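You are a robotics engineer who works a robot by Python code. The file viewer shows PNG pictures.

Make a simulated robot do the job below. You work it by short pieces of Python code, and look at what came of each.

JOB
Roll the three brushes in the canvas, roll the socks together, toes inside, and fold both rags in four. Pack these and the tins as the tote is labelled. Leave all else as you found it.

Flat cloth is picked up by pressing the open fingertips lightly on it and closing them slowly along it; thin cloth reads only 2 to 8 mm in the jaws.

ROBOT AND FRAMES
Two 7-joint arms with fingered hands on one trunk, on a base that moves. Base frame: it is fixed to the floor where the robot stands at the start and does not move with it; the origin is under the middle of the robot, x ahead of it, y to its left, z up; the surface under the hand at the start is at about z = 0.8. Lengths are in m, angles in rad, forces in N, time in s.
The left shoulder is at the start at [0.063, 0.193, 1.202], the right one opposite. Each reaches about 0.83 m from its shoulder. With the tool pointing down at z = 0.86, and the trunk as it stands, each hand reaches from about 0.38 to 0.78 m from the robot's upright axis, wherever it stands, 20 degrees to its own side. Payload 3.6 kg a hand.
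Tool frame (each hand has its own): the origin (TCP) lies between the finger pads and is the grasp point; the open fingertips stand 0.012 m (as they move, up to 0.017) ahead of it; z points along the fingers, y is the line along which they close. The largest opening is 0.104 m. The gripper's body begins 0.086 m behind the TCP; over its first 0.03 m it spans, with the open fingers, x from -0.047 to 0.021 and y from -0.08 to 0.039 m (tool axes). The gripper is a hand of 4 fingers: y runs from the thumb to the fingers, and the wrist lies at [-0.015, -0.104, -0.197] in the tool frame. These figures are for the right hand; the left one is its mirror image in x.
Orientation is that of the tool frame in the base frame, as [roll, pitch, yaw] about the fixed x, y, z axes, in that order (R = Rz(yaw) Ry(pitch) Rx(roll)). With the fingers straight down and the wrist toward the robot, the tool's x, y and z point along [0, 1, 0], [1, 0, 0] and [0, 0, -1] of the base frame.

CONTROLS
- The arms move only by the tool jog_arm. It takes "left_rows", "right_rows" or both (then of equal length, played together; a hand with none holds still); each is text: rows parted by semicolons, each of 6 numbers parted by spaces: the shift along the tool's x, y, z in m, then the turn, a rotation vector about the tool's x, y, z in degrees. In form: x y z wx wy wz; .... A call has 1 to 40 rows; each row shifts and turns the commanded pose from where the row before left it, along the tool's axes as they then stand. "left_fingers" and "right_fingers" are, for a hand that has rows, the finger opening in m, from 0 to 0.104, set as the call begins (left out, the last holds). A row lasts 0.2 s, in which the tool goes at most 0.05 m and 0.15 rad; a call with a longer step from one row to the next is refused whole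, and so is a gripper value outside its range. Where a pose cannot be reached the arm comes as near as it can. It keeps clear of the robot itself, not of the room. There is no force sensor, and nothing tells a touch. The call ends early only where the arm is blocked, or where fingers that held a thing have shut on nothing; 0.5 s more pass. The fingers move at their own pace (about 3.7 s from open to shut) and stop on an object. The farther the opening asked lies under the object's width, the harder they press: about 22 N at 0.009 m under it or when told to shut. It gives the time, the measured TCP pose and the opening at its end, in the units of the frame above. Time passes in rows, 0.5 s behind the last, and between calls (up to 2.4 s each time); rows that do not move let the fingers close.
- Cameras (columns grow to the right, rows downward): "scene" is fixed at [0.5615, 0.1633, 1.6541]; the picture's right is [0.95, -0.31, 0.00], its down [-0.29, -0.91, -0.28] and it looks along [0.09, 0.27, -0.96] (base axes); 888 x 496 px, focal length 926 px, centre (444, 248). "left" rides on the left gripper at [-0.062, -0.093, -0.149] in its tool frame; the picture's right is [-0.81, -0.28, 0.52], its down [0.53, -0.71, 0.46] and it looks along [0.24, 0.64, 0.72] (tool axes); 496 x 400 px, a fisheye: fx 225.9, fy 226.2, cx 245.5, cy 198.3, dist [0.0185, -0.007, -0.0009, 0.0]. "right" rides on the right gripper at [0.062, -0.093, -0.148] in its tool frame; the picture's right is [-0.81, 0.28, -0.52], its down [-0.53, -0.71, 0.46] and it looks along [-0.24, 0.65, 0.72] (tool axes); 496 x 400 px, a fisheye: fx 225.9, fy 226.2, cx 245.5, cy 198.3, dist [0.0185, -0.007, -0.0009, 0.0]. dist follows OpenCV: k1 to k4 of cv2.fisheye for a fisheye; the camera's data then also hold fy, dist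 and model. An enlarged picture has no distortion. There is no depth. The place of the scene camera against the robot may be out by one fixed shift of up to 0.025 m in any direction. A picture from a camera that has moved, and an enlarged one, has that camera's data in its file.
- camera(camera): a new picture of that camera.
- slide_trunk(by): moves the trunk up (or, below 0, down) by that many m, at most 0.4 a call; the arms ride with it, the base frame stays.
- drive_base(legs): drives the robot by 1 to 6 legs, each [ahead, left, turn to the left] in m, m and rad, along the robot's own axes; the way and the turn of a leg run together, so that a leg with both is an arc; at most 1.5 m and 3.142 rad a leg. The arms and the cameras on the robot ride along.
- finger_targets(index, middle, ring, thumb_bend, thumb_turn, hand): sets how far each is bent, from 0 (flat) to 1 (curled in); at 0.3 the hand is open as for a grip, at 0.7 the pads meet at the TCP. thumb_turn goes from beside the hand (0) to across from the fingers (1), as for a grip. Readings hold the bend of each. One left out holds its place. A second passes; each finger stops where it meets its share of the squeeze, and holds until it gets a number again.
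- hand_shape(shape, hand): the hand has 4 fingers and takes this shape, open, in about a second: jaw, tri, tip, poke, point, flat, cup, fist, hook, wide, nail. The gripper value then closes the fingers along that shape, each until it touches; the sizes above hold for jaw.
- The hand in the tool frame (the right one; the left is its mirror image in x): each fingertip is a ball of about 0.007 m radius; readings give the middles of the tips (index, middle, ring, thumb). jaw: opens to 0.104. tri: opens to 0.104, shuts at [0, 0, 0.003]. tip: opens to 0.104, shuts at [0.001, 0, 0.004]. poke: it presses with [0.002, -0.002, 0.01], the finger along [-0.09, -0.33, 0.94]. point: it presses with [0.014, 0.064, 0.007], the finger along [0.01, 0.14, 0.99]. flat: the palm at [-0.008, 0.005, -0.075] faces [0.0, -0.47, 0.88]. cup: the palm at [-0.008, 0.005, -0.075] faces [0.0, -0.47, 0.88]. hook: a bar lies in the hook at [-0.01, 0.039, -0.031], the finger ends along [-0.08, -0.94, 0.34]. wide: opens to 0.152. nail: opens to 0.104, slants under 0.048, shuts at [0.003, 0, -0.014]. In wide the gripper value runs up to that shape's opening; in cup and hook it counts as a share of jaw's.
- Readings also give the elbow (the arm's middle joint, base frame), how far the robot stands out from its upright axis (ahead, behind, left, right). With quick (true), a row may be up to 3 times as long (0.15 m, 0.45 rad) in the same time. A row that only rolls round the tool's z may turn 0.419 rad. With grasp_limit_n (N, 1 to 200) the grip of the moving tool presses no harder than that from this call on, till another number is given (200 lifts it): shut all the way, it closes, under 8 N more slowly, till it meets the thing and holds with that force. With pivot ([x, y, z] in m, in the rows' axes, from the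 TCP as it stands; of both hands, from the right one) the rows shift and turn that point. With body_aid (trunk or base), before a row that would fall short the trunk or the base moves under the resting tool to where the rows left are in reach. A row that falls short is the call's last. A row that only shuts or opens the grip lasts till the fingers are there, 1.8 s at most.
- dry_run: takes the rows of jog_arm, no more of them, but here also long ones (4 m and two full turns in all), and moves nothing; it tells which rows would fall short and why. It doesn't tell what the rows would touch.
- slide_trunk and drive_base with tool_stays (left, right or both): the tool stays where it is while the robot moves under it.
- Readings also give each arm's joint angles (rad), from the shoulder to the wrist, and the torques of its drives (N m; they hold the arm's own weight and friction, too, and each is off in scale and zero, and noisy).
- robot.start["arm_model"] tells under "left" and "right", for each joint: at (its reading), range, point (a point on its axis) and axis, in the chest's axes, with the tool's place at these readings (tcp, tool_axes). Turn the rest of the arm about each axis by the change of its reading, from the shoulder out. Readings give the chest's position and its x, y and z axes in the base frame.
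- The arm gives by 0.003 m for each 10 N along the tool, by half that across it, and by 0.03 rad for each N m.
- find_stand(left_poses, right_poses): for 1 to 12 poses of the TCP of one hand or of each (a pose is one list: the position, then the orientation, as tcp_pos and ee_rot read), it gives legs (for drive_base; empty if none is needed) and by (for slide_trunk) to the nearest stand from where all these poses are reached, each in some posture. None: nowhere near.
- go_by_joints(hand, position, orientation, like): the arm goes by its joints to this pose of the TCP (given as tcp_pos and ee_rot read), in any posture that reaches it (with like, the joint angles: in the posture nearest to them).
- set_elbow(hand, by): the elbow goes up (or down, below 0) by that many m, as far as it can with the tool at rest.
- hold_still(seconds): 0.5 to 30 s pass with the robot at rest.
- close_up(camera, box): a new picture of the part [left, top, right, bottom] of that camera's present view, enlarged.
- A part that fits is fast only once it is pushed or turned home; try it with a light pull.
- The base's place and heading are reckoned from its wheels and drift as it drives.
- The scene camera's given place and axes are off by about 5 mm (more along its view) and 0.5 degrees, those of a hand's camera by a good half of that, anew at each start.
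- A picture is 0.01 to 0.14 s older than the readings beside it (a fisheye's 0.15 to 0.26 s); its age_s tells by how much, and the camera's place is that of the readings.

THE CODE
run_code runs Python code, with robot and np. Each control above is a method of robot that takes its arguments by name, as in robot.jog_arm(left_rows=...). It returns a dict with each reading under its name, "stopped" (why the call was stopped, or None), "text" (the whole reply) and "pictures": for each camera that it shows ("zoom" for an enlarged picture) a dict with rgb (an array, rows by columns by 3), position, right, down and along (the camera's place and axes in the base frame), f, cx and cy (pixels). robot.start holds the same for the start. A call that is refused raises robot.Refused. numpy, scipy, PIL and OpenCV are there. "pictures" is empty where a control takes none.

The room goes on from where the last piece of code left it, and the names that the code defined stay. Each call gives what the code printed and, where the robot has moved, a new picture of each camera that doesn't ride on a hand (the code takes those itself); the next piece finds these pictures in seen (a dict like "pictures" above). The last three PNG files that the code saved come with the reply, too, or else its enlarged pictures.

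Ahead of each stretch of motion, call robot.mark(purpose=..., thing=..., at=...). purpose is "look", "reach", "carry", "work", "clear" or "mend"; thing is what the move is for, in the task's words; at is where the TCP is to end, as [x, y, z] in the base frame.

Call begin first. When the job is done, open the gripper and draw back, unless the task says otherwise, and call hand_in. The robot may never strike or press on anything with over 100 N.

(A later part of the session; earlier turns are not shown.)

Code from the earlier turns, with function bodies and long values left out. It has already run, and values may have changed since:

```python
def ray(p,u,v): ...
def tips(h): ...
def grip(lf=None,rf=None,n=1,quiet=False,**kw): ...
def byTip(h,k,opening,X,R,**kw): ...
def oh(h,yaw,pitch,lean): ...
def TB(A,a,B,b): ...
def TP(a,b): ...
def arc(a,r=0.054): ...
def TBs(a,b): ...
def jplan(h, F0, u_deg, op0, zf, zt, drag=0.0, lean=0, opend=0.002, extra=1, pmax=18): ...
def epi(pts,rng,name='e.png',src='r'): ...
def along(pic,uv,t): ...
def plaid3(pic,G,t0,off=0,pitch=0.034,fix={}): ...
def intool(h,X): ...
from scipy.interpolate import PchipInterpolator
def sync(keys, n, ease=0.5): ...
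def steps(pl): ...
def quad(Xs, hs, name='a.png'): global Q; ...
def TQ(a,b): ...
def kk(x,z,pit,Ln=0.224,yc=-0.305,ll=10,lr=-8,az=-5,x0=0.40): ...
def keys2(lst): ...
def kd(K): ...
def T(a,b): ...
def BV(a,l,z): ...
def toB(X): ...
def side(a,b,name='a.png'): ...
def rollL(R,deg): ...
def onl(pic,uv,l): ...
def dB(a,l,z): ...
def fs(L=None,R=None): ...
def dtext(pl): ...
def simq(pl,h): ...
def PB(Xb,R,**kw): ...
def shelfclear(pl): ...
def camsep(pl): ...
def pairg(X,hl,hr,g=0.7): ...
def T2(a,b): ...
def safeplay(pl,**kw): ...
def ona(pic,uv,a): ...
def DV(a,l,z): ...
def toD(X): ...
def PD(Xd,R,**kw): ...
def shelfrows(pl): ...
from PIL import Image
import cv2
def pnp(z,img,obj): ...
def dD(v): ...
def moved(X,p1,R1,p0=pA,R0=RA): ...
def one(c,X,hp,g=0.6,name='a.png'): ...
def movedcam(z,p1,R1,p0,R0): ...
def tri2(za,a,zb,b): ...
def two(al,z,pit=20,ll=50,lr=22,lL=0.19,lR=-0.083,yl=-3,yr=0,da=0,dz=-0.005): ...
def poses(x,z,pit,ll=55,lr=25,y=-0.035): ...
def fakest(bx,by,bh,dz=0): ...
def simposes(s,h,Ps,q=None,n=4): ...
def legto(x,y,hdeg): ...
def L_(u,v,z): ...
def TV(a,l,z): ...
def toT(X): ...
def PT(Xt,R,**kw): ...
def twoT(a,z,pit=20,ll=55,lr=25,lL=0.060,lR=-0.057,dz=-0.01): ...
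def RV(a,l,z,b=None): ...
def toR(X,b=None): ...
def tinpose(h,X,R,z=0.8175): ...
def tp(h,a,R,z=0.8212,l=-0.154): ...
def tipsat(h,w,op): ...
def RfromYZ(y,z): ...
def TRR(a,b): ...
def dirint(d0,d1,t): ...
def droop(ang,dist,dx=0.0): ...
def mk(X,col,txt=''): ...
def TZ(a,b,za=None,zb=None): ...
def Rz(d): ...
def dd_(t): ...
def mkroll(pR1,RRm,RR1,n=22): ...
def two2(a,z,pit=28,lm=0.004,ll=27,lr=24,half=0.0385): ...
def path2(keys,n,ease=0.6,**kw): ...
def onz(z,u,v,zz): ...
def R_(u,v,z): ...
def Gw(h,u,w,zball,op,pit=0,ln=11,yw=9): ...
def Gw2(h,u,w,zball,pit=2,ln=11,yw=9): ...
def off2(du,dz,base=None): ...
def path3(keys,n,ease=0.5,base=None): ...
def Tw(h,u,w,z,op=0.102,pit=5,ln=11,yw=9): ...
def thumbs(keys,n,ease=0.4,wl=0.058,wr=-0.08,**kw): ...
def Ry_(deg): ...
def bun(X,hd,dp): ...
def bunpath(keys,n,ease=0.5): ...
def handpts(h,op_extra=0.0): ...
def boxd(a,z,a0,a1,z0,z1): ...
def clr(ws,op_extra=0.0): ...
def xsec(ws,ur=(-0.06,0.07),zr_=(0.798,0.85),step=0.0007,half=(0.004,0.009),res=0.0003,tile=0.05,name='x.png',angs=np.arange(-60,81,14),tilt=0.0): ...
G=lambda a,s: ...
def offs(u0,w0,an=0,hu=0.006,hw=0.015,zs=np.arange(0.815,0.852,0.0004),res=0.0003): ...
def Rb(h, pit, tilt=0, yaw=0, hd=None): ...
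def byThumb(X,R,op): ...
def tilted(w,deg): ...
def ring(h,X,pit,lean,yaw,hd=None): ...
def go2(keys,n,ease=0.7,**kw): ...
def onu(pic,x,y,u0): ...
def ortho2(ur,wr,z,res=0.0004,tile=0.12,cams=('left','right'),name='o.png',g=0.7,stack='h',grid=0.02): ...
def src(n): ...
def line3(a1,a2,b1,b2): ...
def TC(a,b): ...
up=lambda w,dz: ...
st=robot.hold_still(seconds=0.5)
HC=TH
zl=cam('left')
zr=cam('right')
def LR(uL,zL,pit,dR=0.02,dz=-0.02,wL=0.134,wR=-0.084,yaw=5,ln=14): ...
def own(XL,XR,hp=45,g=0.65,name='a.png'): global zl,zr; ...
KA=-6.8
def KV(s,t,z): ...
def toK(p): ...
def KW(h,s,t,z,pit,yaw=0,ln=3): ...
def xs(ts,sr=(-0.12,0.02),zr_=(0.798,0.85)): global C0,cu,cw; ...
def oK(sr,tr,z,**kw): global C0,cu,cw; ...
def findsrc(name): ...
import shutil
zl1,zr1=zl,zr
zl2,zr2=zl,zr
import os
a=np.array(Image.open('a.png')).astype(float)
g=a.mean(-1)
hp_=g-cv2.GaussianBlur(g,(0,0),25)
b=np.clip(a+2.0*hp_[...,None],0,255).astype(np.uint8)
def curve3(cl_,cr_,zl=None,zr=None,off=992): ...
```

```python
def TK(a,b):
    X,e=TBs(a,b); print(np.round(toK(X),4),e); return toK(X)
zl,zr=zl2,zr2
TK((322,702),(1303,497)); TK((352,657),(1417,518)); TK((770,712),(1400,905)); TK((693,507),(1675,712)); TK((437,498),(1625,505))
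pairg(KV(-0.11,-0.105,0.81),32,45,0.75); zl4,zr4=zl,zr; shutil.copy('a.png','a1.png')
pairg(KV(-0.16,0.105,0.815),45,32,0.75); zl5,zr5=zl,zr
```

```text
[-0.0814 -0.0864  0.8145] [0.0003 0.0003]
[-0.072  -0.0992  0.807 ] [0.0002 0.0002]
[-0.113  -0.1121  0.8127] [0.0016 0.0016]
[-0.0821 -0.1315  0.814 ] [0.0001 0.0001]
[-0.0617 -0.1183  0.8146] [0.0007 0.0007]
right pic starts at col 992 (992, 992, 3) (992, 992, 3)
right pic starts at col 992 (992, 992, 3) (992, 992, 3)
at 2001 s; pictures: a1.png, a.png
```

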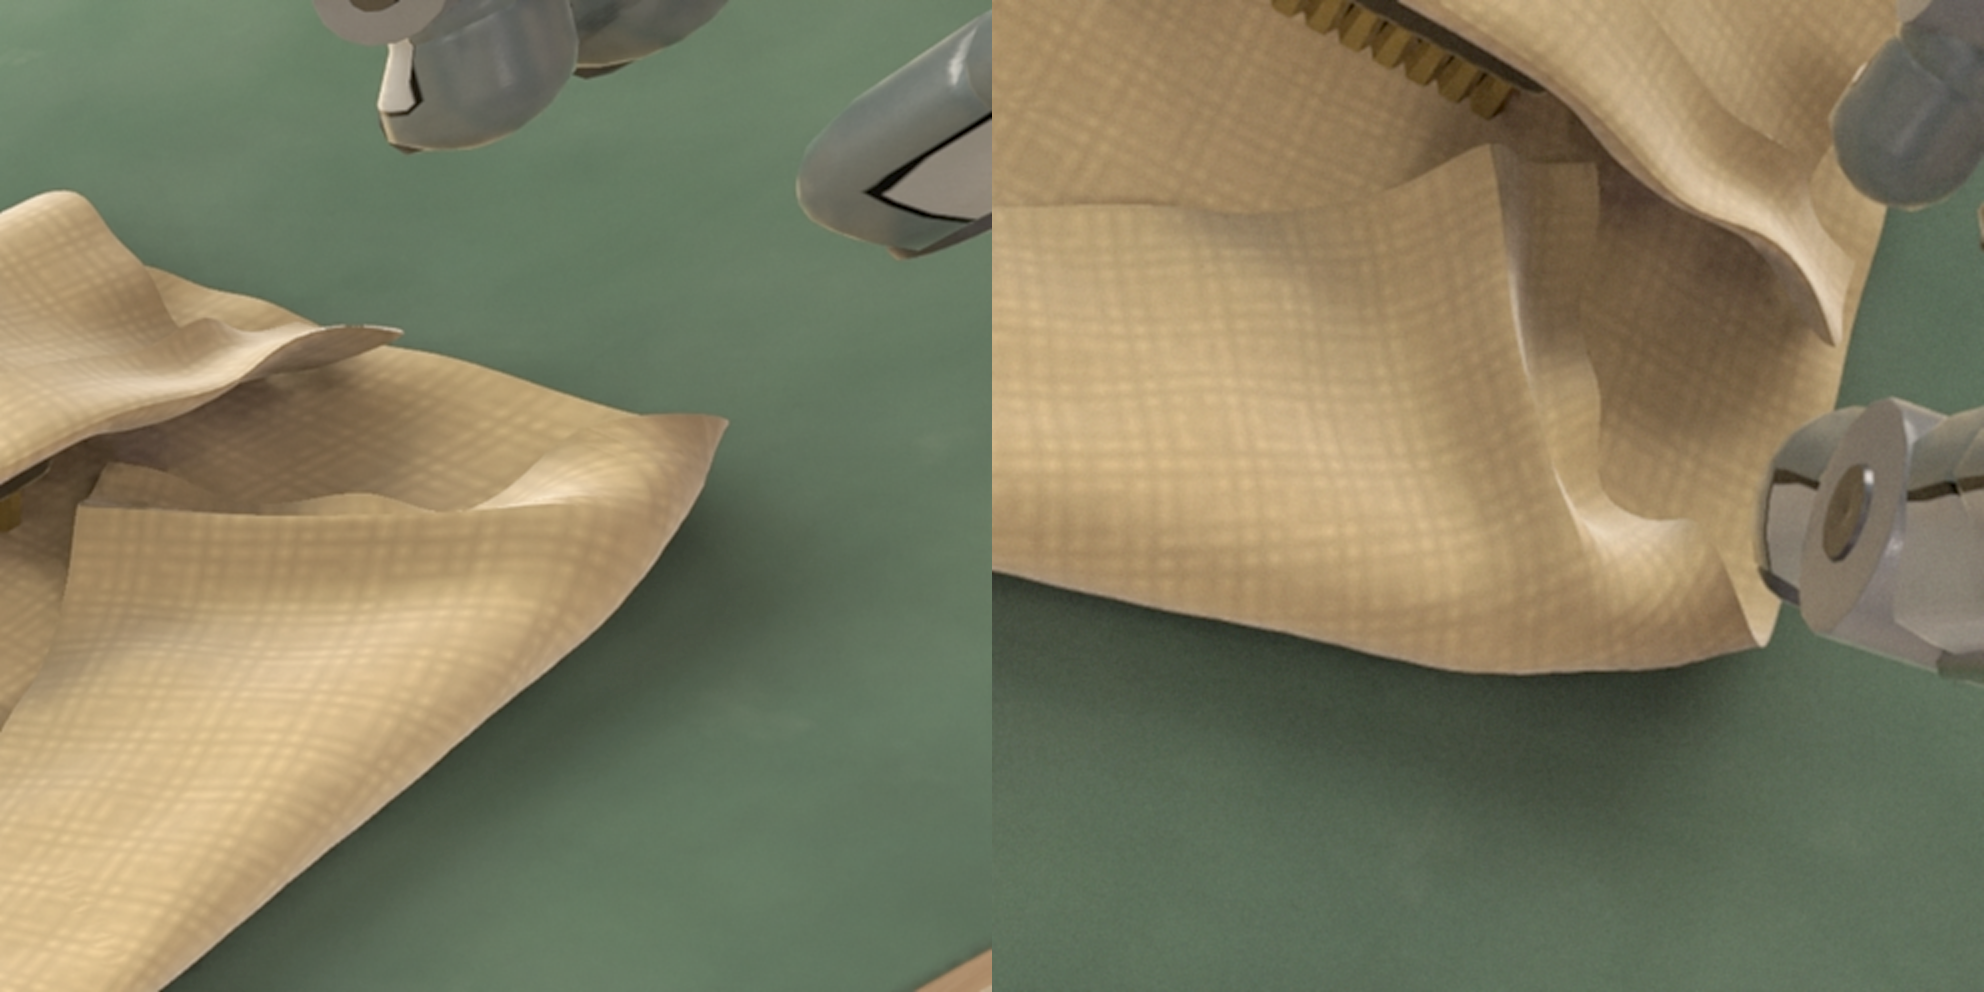

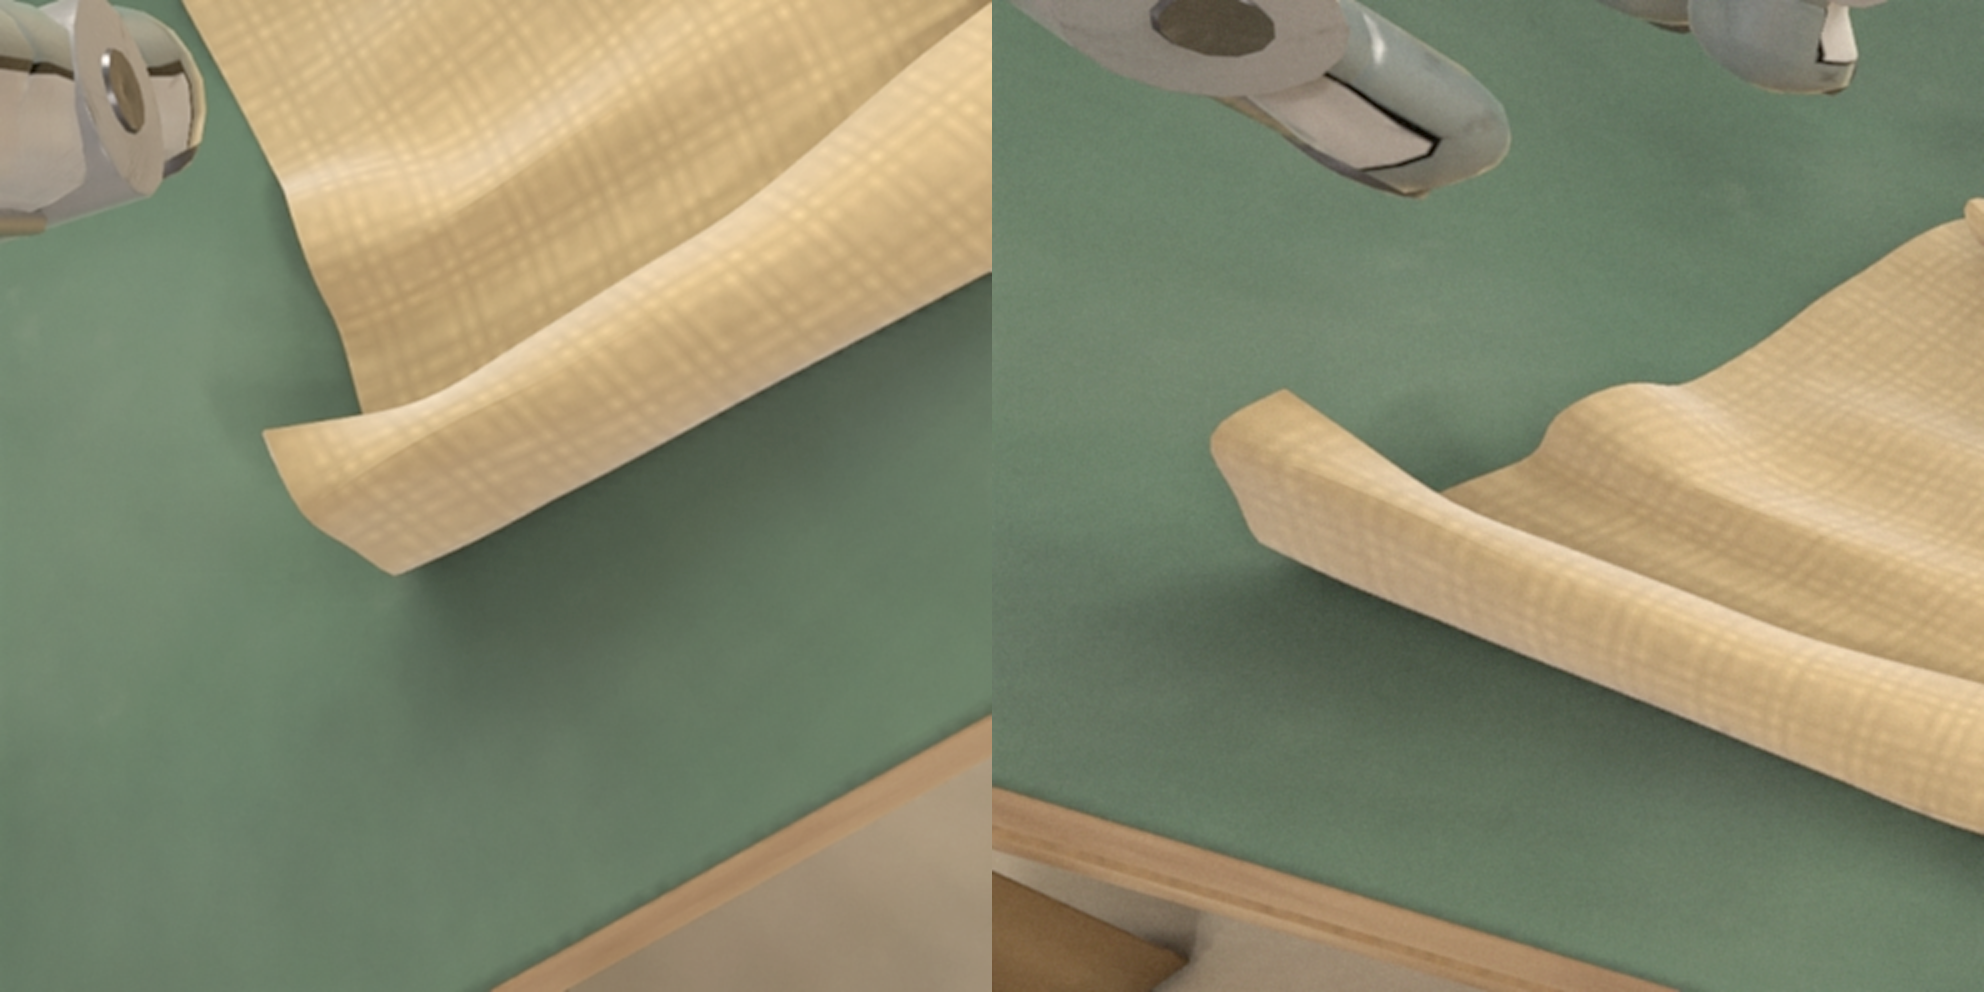

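```python
zl,zr=zl5,zr5
print('left corner, bend, foot, ridge'); TK((263,432),(1285,390)); TK((303,505),(1212,440)); TK((395,576),(1260,543)); TK((285,190),(1620,385))
zl,zr=zl4,zr4
print('right'); TK((78,504),(1492,145)); TK((106,463),(1597,164)); TK((728,420),(1762,646)); TK((380,495),(1597,385)); TK((540,462),(1640,515)); TK((590,428),(1690,520))
curve3([(78,504),(150,510),(250,516),(350,516),(450,512),(520,510)],[(1492,145),(1502,230),(1515,320),(1535,400),(1560,480),(1580,520)])
oK((-0.2,0.0),(-0.16,0.0),0.81,res=0.00025,tile=0.06,grid=0.01)
```

```text
left corner, bend, foot, ridge
[-0.1548  0.1208  0.8232] [0.0002 0.0002]
[-0.1626  0.1196  0.8217] [0.0002 0.0002]
[-0.1679  0.1173  0.8071] [0.0003 0.0003]
[-0.1298  0.1122  0.8134] [0.0008 0.0008]
right
[-0.0811 -0.0865  0.814 ] [0.0003 0.0003]
[-0.0723 -0.0991  0.8074] [0.0001 0.0001]
[-0.1195 -0.1327  0.8179] [0.0003 0.0003]
[-0.1034 -0.1071  0.816 ] [0.0012 0.0012]
[-0.1148 -0.1152  0.8213] [0.0005 0.0005]
[-0.1149 -0.1192  0.8244] [0. 0.]
[ 78. 504.] [] min|f| 0.002
[150. 510.] [array([-0.089 , -0.09  ,  0.8156])] min|f| 0.0001
[250. 516.] [array([-0.0986, -0.095 ,  0.817 ])] min|f| 0.0
[350. 516.] [array([-0.1068, -0.1002,  0.8185])] min|f| 0.0001
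[450. 512.] [array([-0.1142, -0.105 ,  0.8205])] min|f| 0.0
[520. 510.] [] min|f| 0.0005
at 2001 s; pictures: o.png
```

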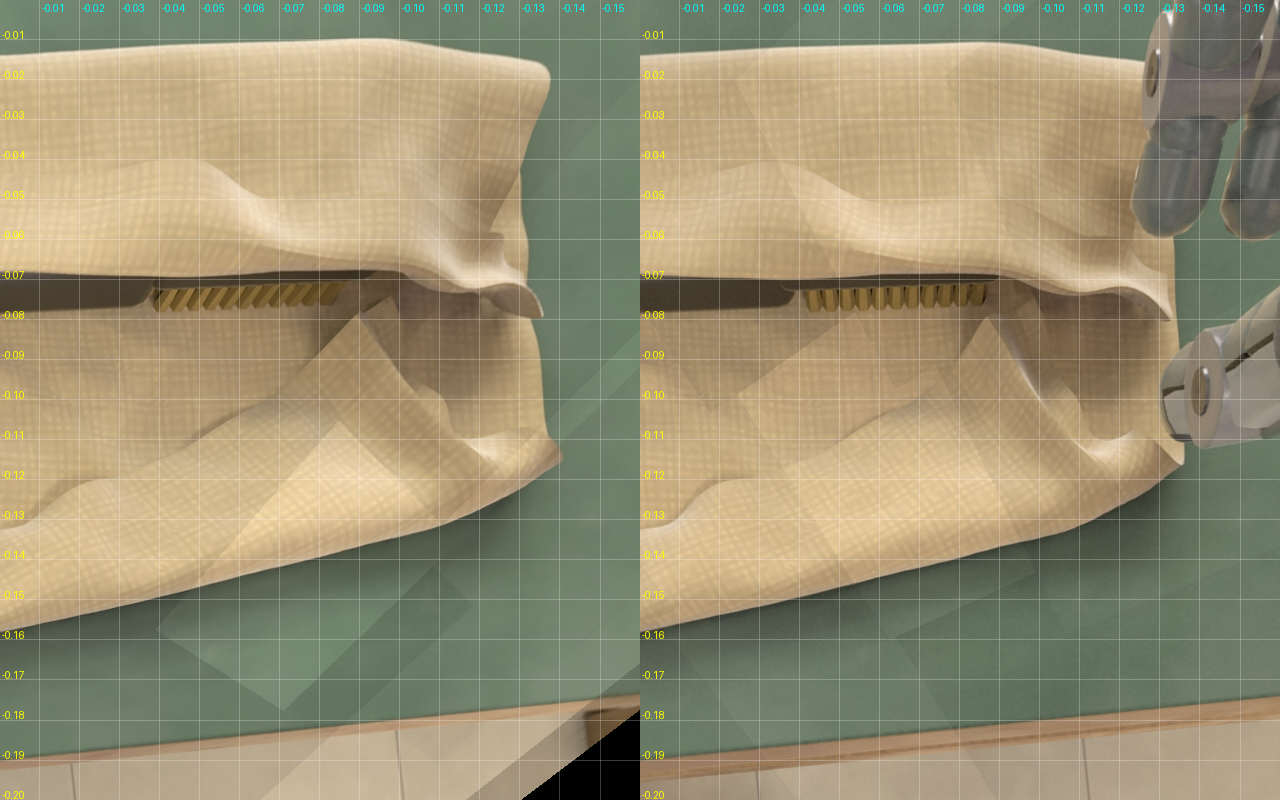

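```python
am=robot.start['arm_model']
for h in ('left','right'):
    print(h,[np.round(j['range'],2).tolist() for j in am[h]['joints']] if 'joints' in am[h] else am[h].keys())
for yaw in (-30,-45,-60,-75,90,105):
    keys={'right':[KW('right',-0.1,-0.096,0.85,2,yaw,0),KW('right',-0.1,-0.096,0.812,2,yaw,0),KW('right',-0.11,-0.115,0.89,2,yaw,0),KW('right',-0.05,-0.115,0.9,2,yaw,0),KW('right',0.0,-0.115,0.82,2,yaw,0)]}
    pl=sync(keys,40,0.0); print(yaw,dtext(pl)[:3])
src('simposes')
```

```text
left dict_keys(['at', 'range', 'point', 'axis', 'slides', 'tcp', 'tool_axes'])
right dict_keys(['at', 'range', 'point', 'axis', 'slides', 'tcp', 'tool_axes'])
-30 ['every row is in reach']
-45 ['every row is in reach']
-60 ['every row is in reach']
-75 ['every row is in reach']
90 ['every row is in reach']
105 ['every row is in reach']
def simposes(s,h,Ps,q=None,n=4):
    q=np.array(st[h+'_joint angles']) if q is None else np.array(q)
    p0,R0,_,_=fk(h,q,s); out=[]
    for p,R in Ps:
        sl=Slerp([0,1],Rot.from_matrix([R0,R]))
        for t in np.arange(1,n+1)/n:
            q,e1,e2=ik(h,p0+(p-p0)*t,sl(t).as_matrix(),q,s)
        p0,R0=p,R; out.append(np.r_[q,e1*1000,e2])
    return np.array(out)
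at 2001 s; pictures: scene
```

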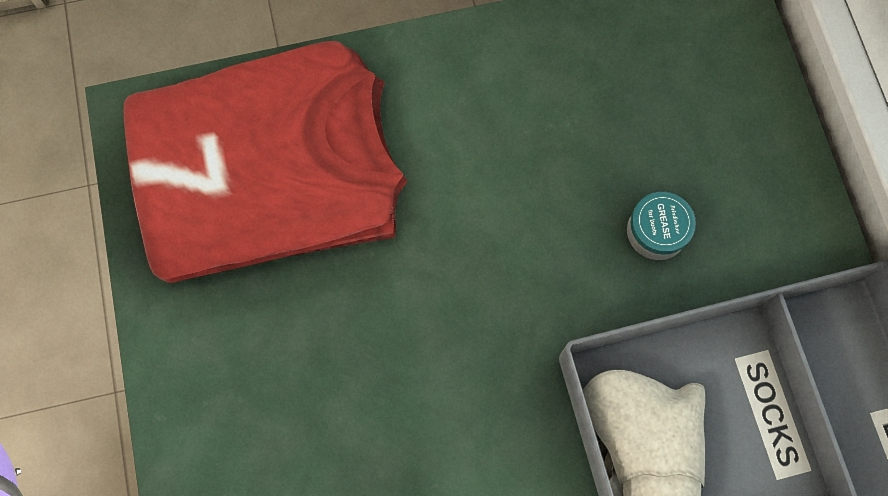

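```python
def TW(h,k,op,s,t,z,pit,yaw=0,ln=0): return byTip(h,k,op,KV(s,t,z),oh(h,HC+KA+(yaw if h=='right' else -yaw),pit,ln))
wr_=KW('right',-0.107,-0.100,0.838,0,-60,0)
wl_=TW('left','index',0.03,-0.043,0.096,0.848,-3,30,-12)
keys={'right':[wr_],'left':[wl_]}
pl=sync(keys,16,0.7); print(dtext(pl),camsep(pl))
print(np.round(simposes(st,'right',[(wr_['p'],wr_['R'])]),2),np.round(simposes(st,'left',[(wl_['p'],wl_['R'])]),2))
print(np.round(am['right']['range'],2).tolist())
print(np.round([toK(x) for x in tipsat('left',wl_,0.03)],4))
if camsep(pl)>0.07:
    robot.mark(purpose='reach',thing='canvas',at=wr_['p'].tolist())
    go2(keys,16,0.7,lf=0.03,rf=0.022)
    pairg(KV(-0.1,-0.1,0.82),36,55,0.75); shutil.copy('a.png','a1.png'); zl4,zr4=zl,zr
    pairg(KV(-0.055,0.09,0.825),55,40,0.75)
```

```text
['every row is in reach'] 0.08399950352659002
[[ 1.95  0.41 -1.69  1.85  1.05 -2.    2.58  0.01  0.  ]] [[ 1.48  0.66 -1.    1.89  0.76 -1.35  0.29  0.    0.  ]]
[[-1.15, 2.97], [-0.4, 2.57], [-2.57, 2.57], [0.03, 2.51], [-2.86, 2.86], [-2.01, 2.01], [-3.0, 3.0]]
[[-0.043   0.096   0.848 ]
 [-0.0345  0.1103  0.8515]
 [-0.0263  0.1238  0.859 ]
 [-0.079   0.1233  0.8526]]
left: p=[0.4483 0.1125 0.8534] err=[ 0.4 -0.8 -0.9]mm 0.1deg open=0.0262 q=[ 1.48  0.65 -1.    1.88  0.76 -1.35  0.3 ]
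right: p=[ 0.3553 -0.0831  0.8382] err=[-0.1 -0.4  0.2]mm 0.4deg open=0.0216 q=[ 1.92  0.42 -1.66  1.85  1.03 -2.02  2.57]
t 2004.5 stopped None chest [-0.0568, 0.0599, 1.1403] base [-0.1144, 0.0663, -0.1]
right pic starts at col 992 (992, 992, 3) (992, 992, 3)
right pic starts at col 992 (992, 992, 3) (992, 992, 3)
at 2005 s; pictures: scene, a1.png, a.png
```

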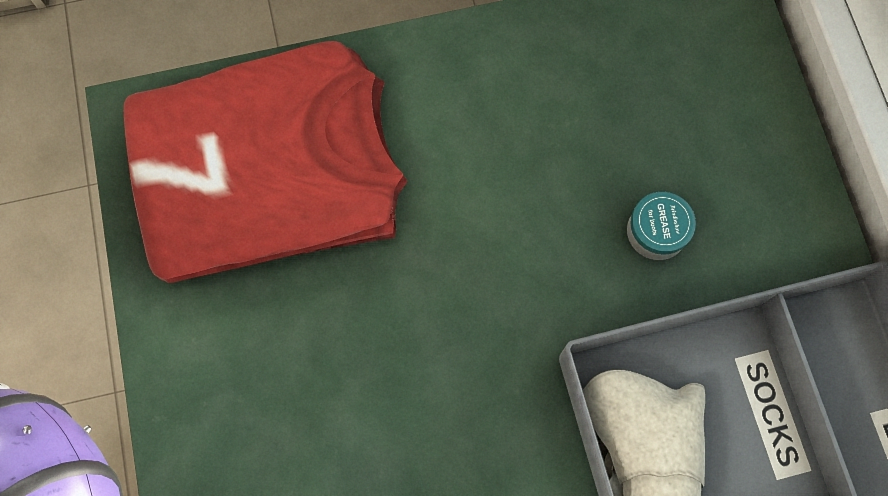

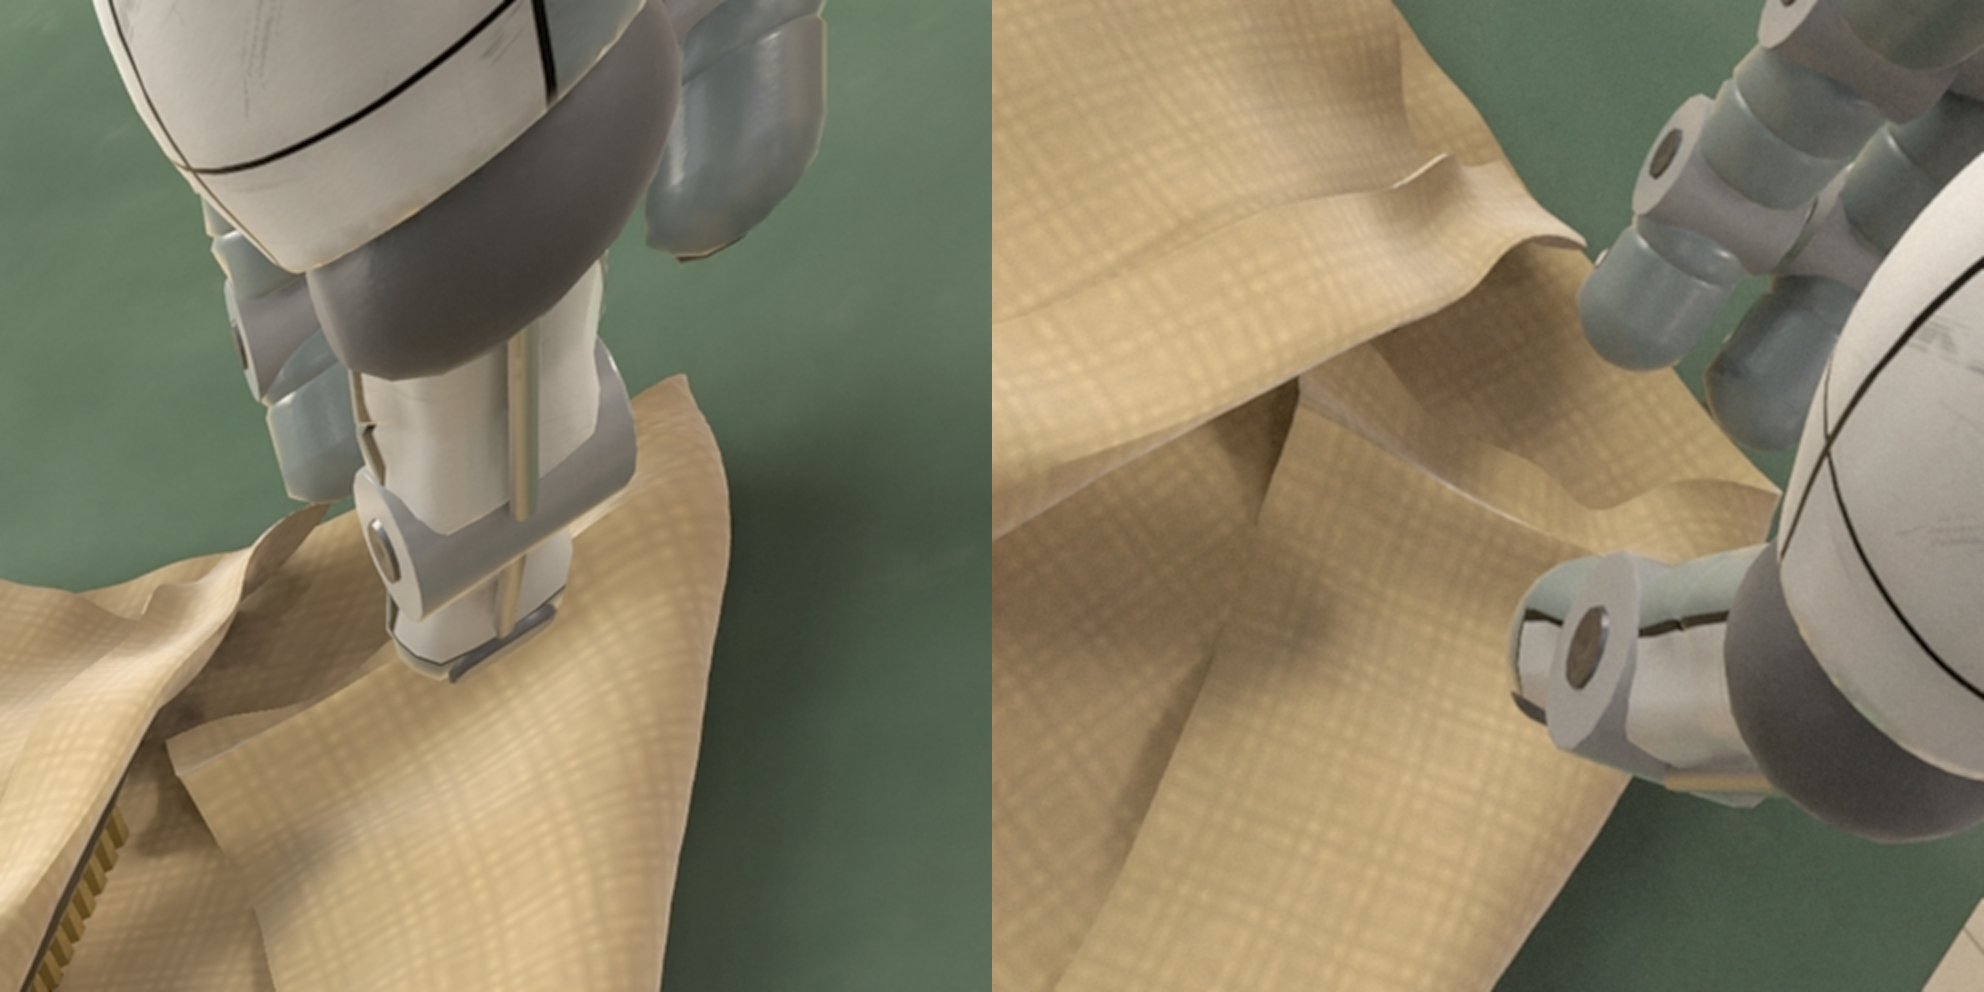

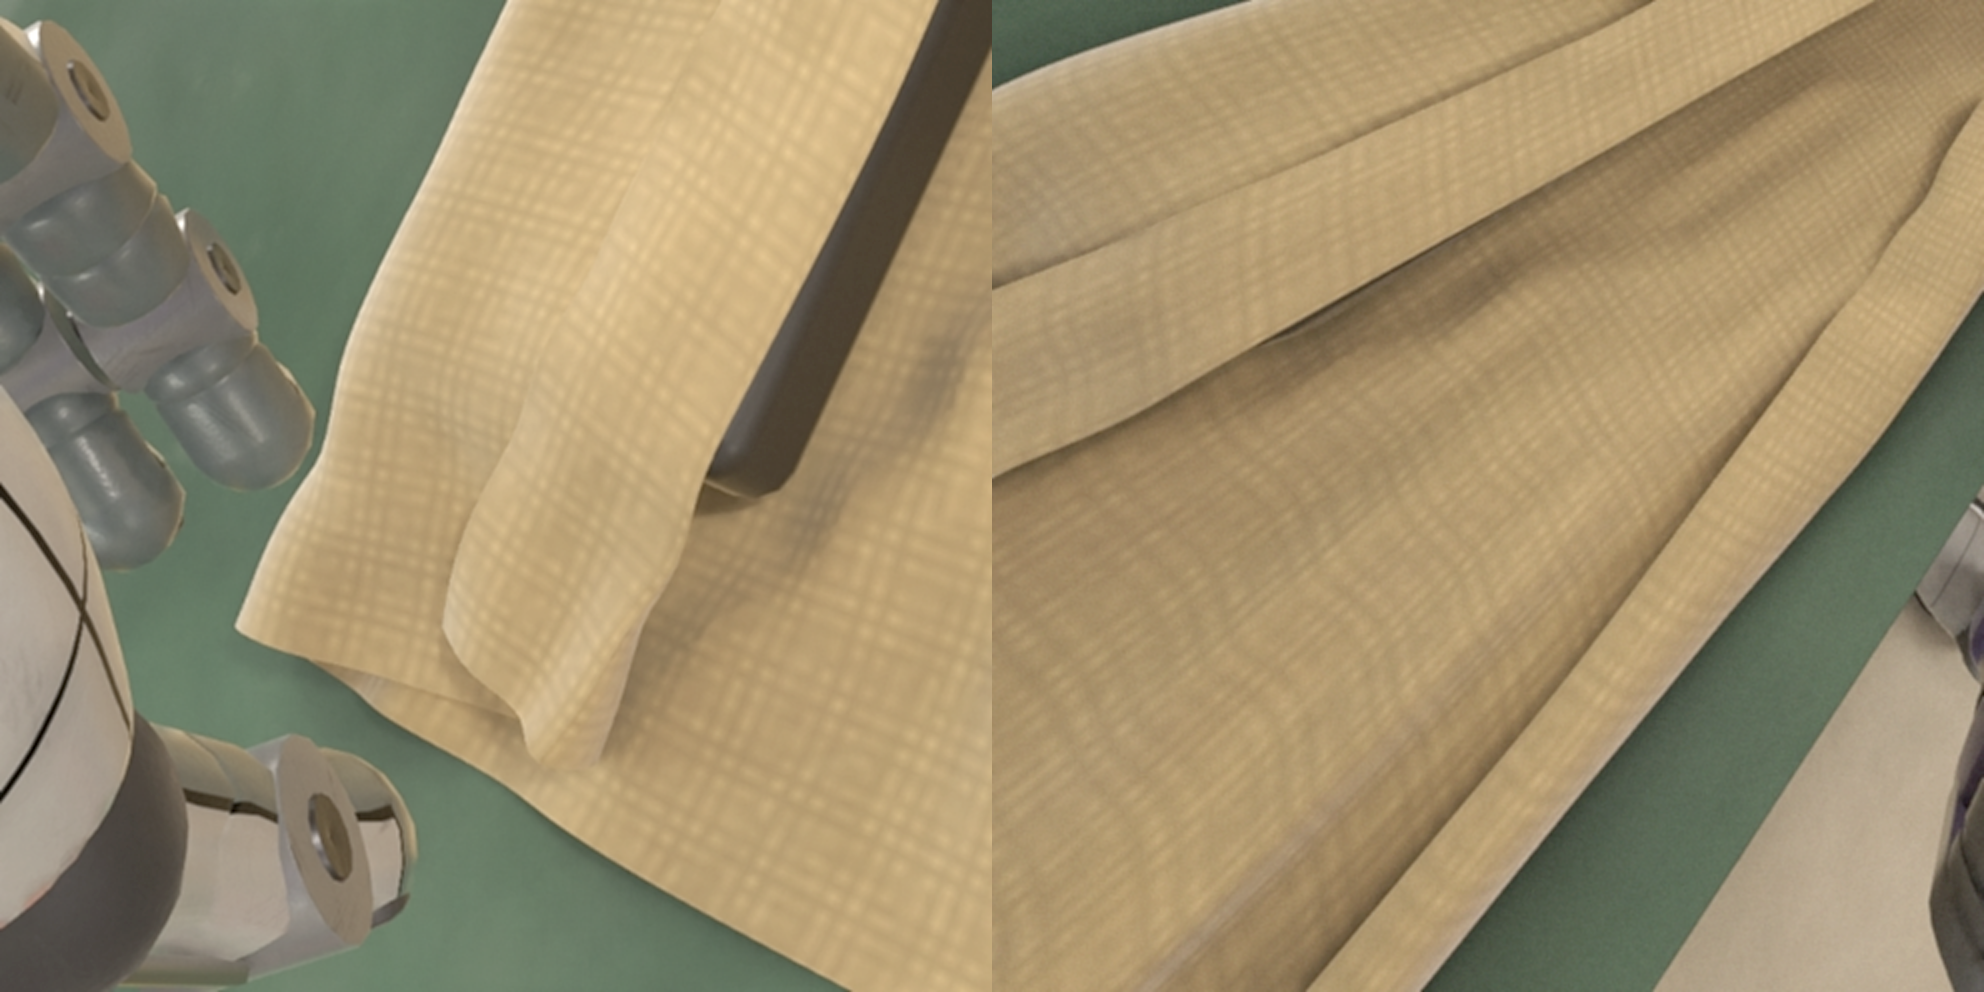

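```python
zlA=zl
print('left free edge: now-left vs earlier-right')
curve3([(445,632),(447,590),(462,530),(490,475),(520,430),(545,350),(600,250),(650,160)],[(1530,568),(1570,555),(1620,543),(1680,549),(1730,566),(1780,597),(1830,622),(1900,655),(1980,690)],zl=zlA,zr=zr1)
print('now-left vs earlier-left')
curve3([(445,632),(447,590),(462,530),(490,475),(520,430),(545,350),(600,250),(650,160)],[(438,500),(445,440),(480,390),(540,345),(610,305),(680,255),(760,205),(880,145)],zl=zlA,zr=zl1,off=0)
print('far fold end'); 
def TK2(za,a,zb,b):
    X,e=TB(za,a,zb,b); print(np.round(toK(X),4),e)
TK2(zlA,(236,628),zr1,(1690-992,412)); TK2(zlA,(535,760),zr1,(1468-992,565))
print('pleat'); TK2(zl4,(178,775),zr4,(1300-992,402))
pairg(KV(-0.06,-0.03,0.828),45,60,0.8)
```

```text
left free edge: now-left vs earlier-right
[445. 632.] [array([-0.0538,  0.1077,  0.8152])] min|f| 0.0
[447. 590.] [array([-0.0531,  0.1031,  0.8174])] min|f| 0.0002
[462. 530.] [array([-0.0525,  0.0962,  0.819 ])] min|f| 0.0
[490. 475.] [array([-0.0513,  0.0895,  0.8174])] min|f| 0.0
[520. 430.] [array([-0.06  ,  0.0827,  0.8279])] min|f| 0.0
[545. 350.] [array([-0.0549,  0.074 ,  0.8233])] min|f| 0.0
[600. 250.] [array([-0.0649,  0.0625,  0.836 ])] min|f| 0.0
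[650. 160.] [array([-0.0731,  0.0536,  0.8465])] min|f| 0.0001
now-left vs earlier-left
[445. 632.] [array([-0.0542,  0.1076,  0.8157])] min|f| 0.0003
[447. 590.] [array([-0.0528,  0.1032,  0.8169])] min|f| 0.0003
[462. 530.] [array([-0.0473,  0.0972,  0.8121])] min|f| 0.0003
[490. 475.] [array([-0.0481,  0.0899,  0.813 ])] min|f| 0.0003
[520. 430.] [array([-0.0581,  0.0829,  0.8254])] min|f| 0.0
[545. 350.] [array([-0.0507,  0.0741,  0.8177])] min|f| 0.0003
[600. 250.] [array([-0.0538,  0.0615,  0.821 ])] min|f| 0.0002
[650. 160.] [] min|f| 0.0142
far fold end
[-0.0297  0.121   0.819 ] [0.0007 0.0007]
[-0.0738  0.1129  0.8181] [0.0005 0.0005]
pleat
[-0.0812 -0.0866  0.813 ] [0.0006 0.0006]
right pic starts at col 992 (992, 992, 3) (992, 992, 3)
at 2005 s; pictures: a.png
```

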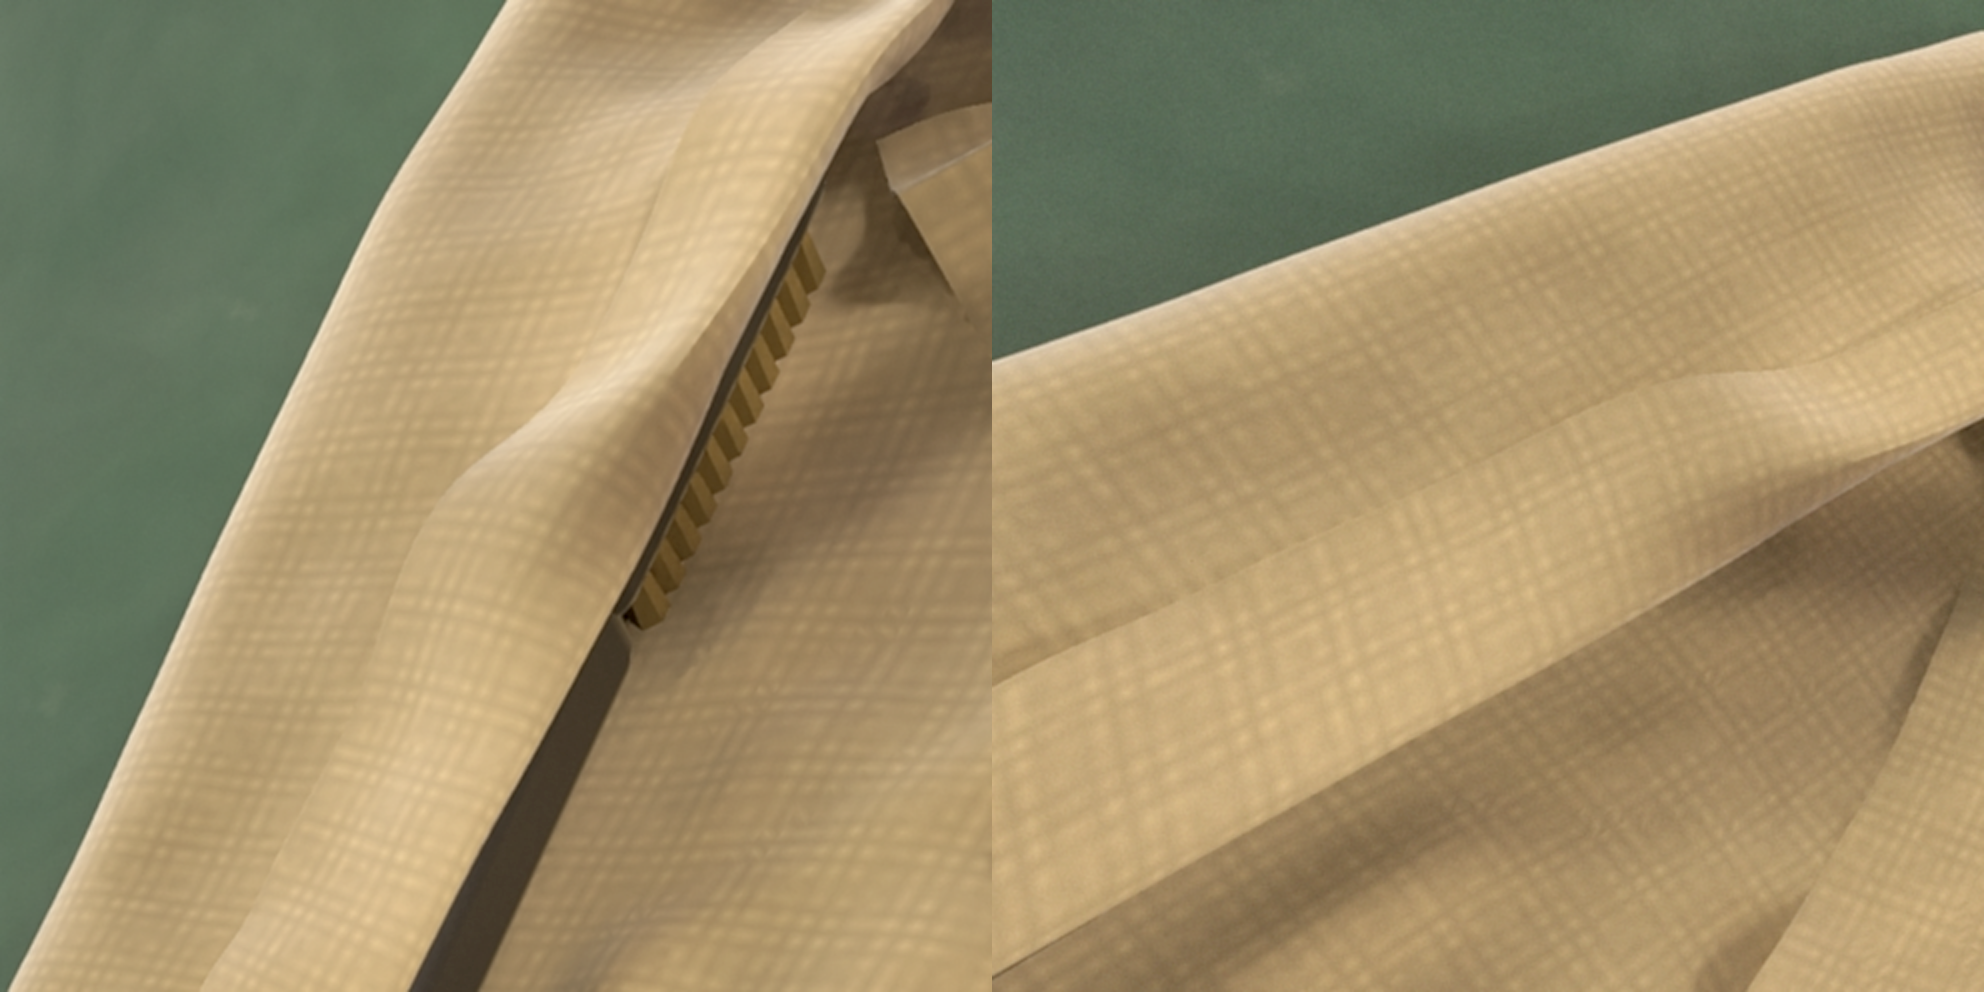

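```python
k1=KW('right',-0.104,-0.0985,0.822,0,-60,0); k2=KW('right',-0.0985,-0.0955,0.8148,0,-60,0)
print(np.round([toK(x) for x in tipsat('right',k2,0.0216)],4))
robot.mark(purpose='reach',thing='canvas',at=k2['p'].tolist())
if go2({'right':[k1,k2]},7,0.6):
    print(np.round([toK(x) for x in tips('right')],4))
    robot.mark(purpose='work',thing='canvas',at=k2['p'].tolist())
    try: grip(rf=0.0,n=2,grasp_limit_n=15)
    except RuntimeError: pass
    print(np.round([toK(x) for x in tips('right')],4))
pairg(KV(-0.1,-0.1,0.815),36,55,0.75)
```

```text
[[-0.0842 -0.1083  0.8108]
 [-0.0989 -0.1168  0.8108]
 [-0.1136 -0.1253  0.8148]
 [-0.1076 -0.0797  0.8118]]
left: p=[0.4482 0.1126 0.854 ] err=[ 0.3 -0.7 -0.3]mm 0.2deg open=0.0262 q=[ 1.48  0.66 -1.    1.89  0.76 -1.35  0.3 ]
right: p=[ 0.3645 -0.0802  0.8155] err=[-0.2 -0.   0.7]mm 0.2deg open=0.0216 q=[ 2.05  0.36 -1.87  1.79  1.13 -1.84  2.63]
t 2006.2 stopped None chest [-0.0565, 0.0599, 1.1386] base [-0.1144, 0.0663, -0.1]
[[-0.085  -0.1085  0.8116]
 [-0.0987 -0.1163  0.8119]
 [-0.1143 -0.1249  0.8161]
 [-0.1087 -0.0792  0.8119]]
left: p=[0.4481 0.1127 0.8539] err=[ 0.2 -0.6 -0.4]mm 0.2deg open=0.0262 q=[ 1.48  0.66 -1.    1.89  0.76 -1.35  0.3 ]
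right: p=[ 0.3644 -0.0803  0.8155] err=[-0.3 -0.1  0.7]mm 0.2deg open=0.0 q=[ 2.05  0.36 -1.87  1.79  1.13 -1.84  2.63]
t 2008.2 stopped None chest [-0.0565, 0.0599, 1.1386] base [-0.1144, 0.0663, -0.1]
[[-0.0945 -0.0983  0.8114]
 [-0.1092 -0.1014  0.8117]
 [-0.1219 -0.1092  0.8142]
 [-0.1038 -0.0893  0.8117]]
right pic starts at col 992 (992, 992, 3) (992, 992, 3)
at 2008 s; pictures: scene, a.png
```

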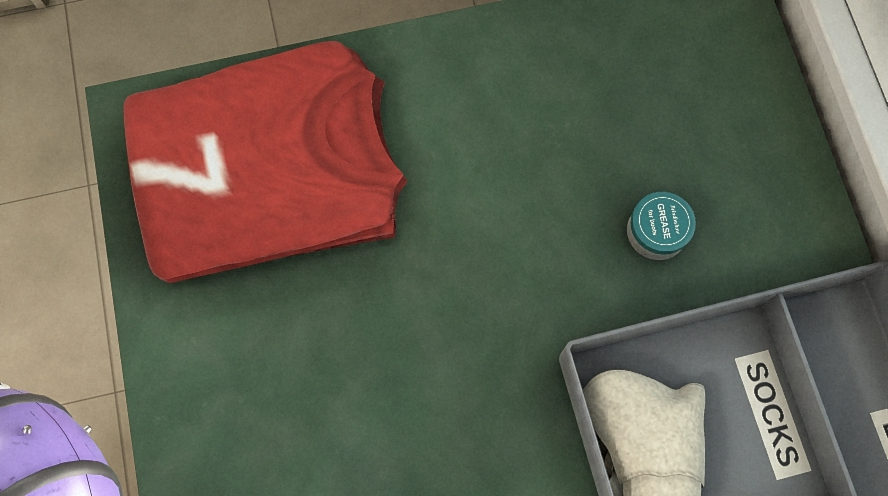

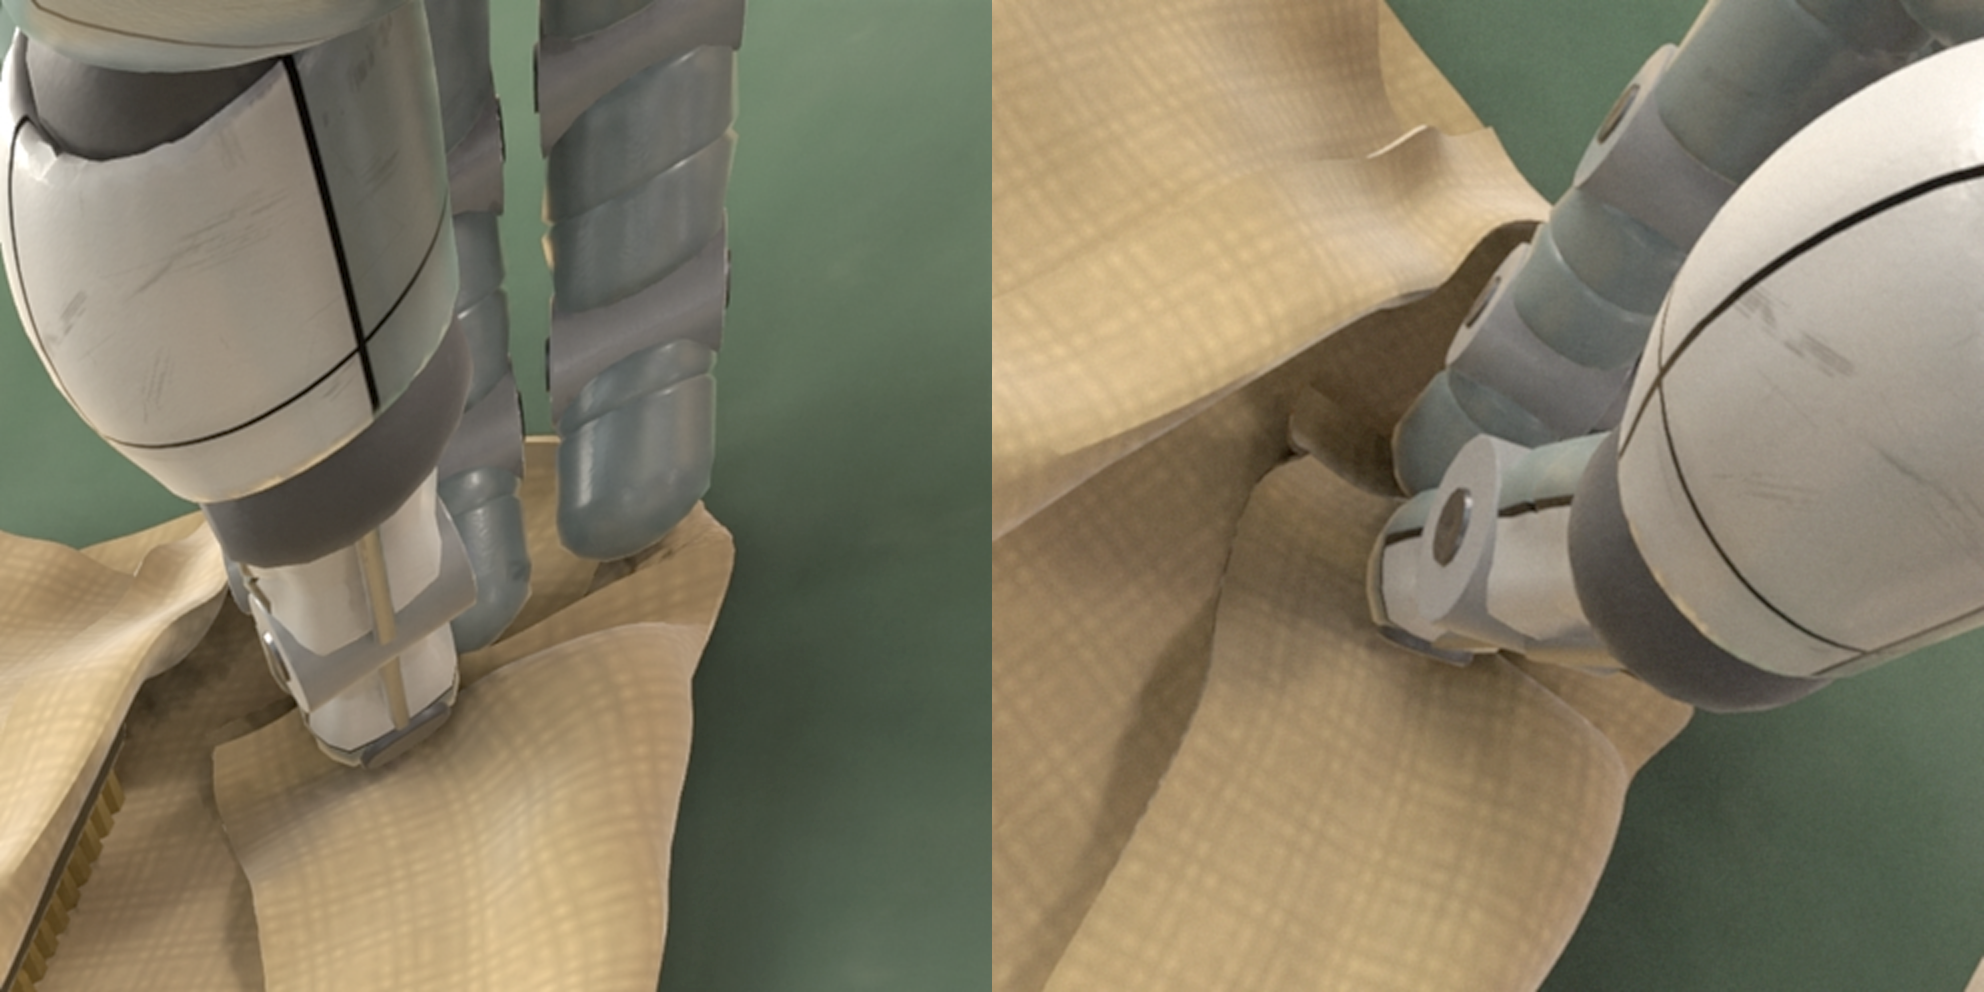

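```python
k1=KW('right',-0.102,-0.0975,0.827,0,-60,0)
robot.mark(purpose='work',thing='canvas',at=k1['p'].tolist())
go2({'right':[k1]},4,0.6)
pairg(KV(-0.1,-0.1,0.815),36,55,0.75)
```

```text
left: p=[0.4481 0.1127 0.8539] err=[ 0.2 -0.6 -0.4]mm 0.2deg open=0.0262 q=[ 1.48  0.66 -1.    1.89  0.76 -1.35  0.3 ]
right: p=[ 0.3602 -0.0814  0.8274] err=[-0.6 -0.   0.4]mm 0.2deg open=0.0 q=[ 2.07  0.38 -1.86  1.82  1.15 -1.86  2.64]
t 2009.4 stopped None chest [-0.0565, 0.06, 1.1386] base [-0.1144, 0.0663, -0.1]
right pic starts at col 992 (992, 992, 3) (992, 992, 3)
at 2010 s; pictures: scene, a.png
```

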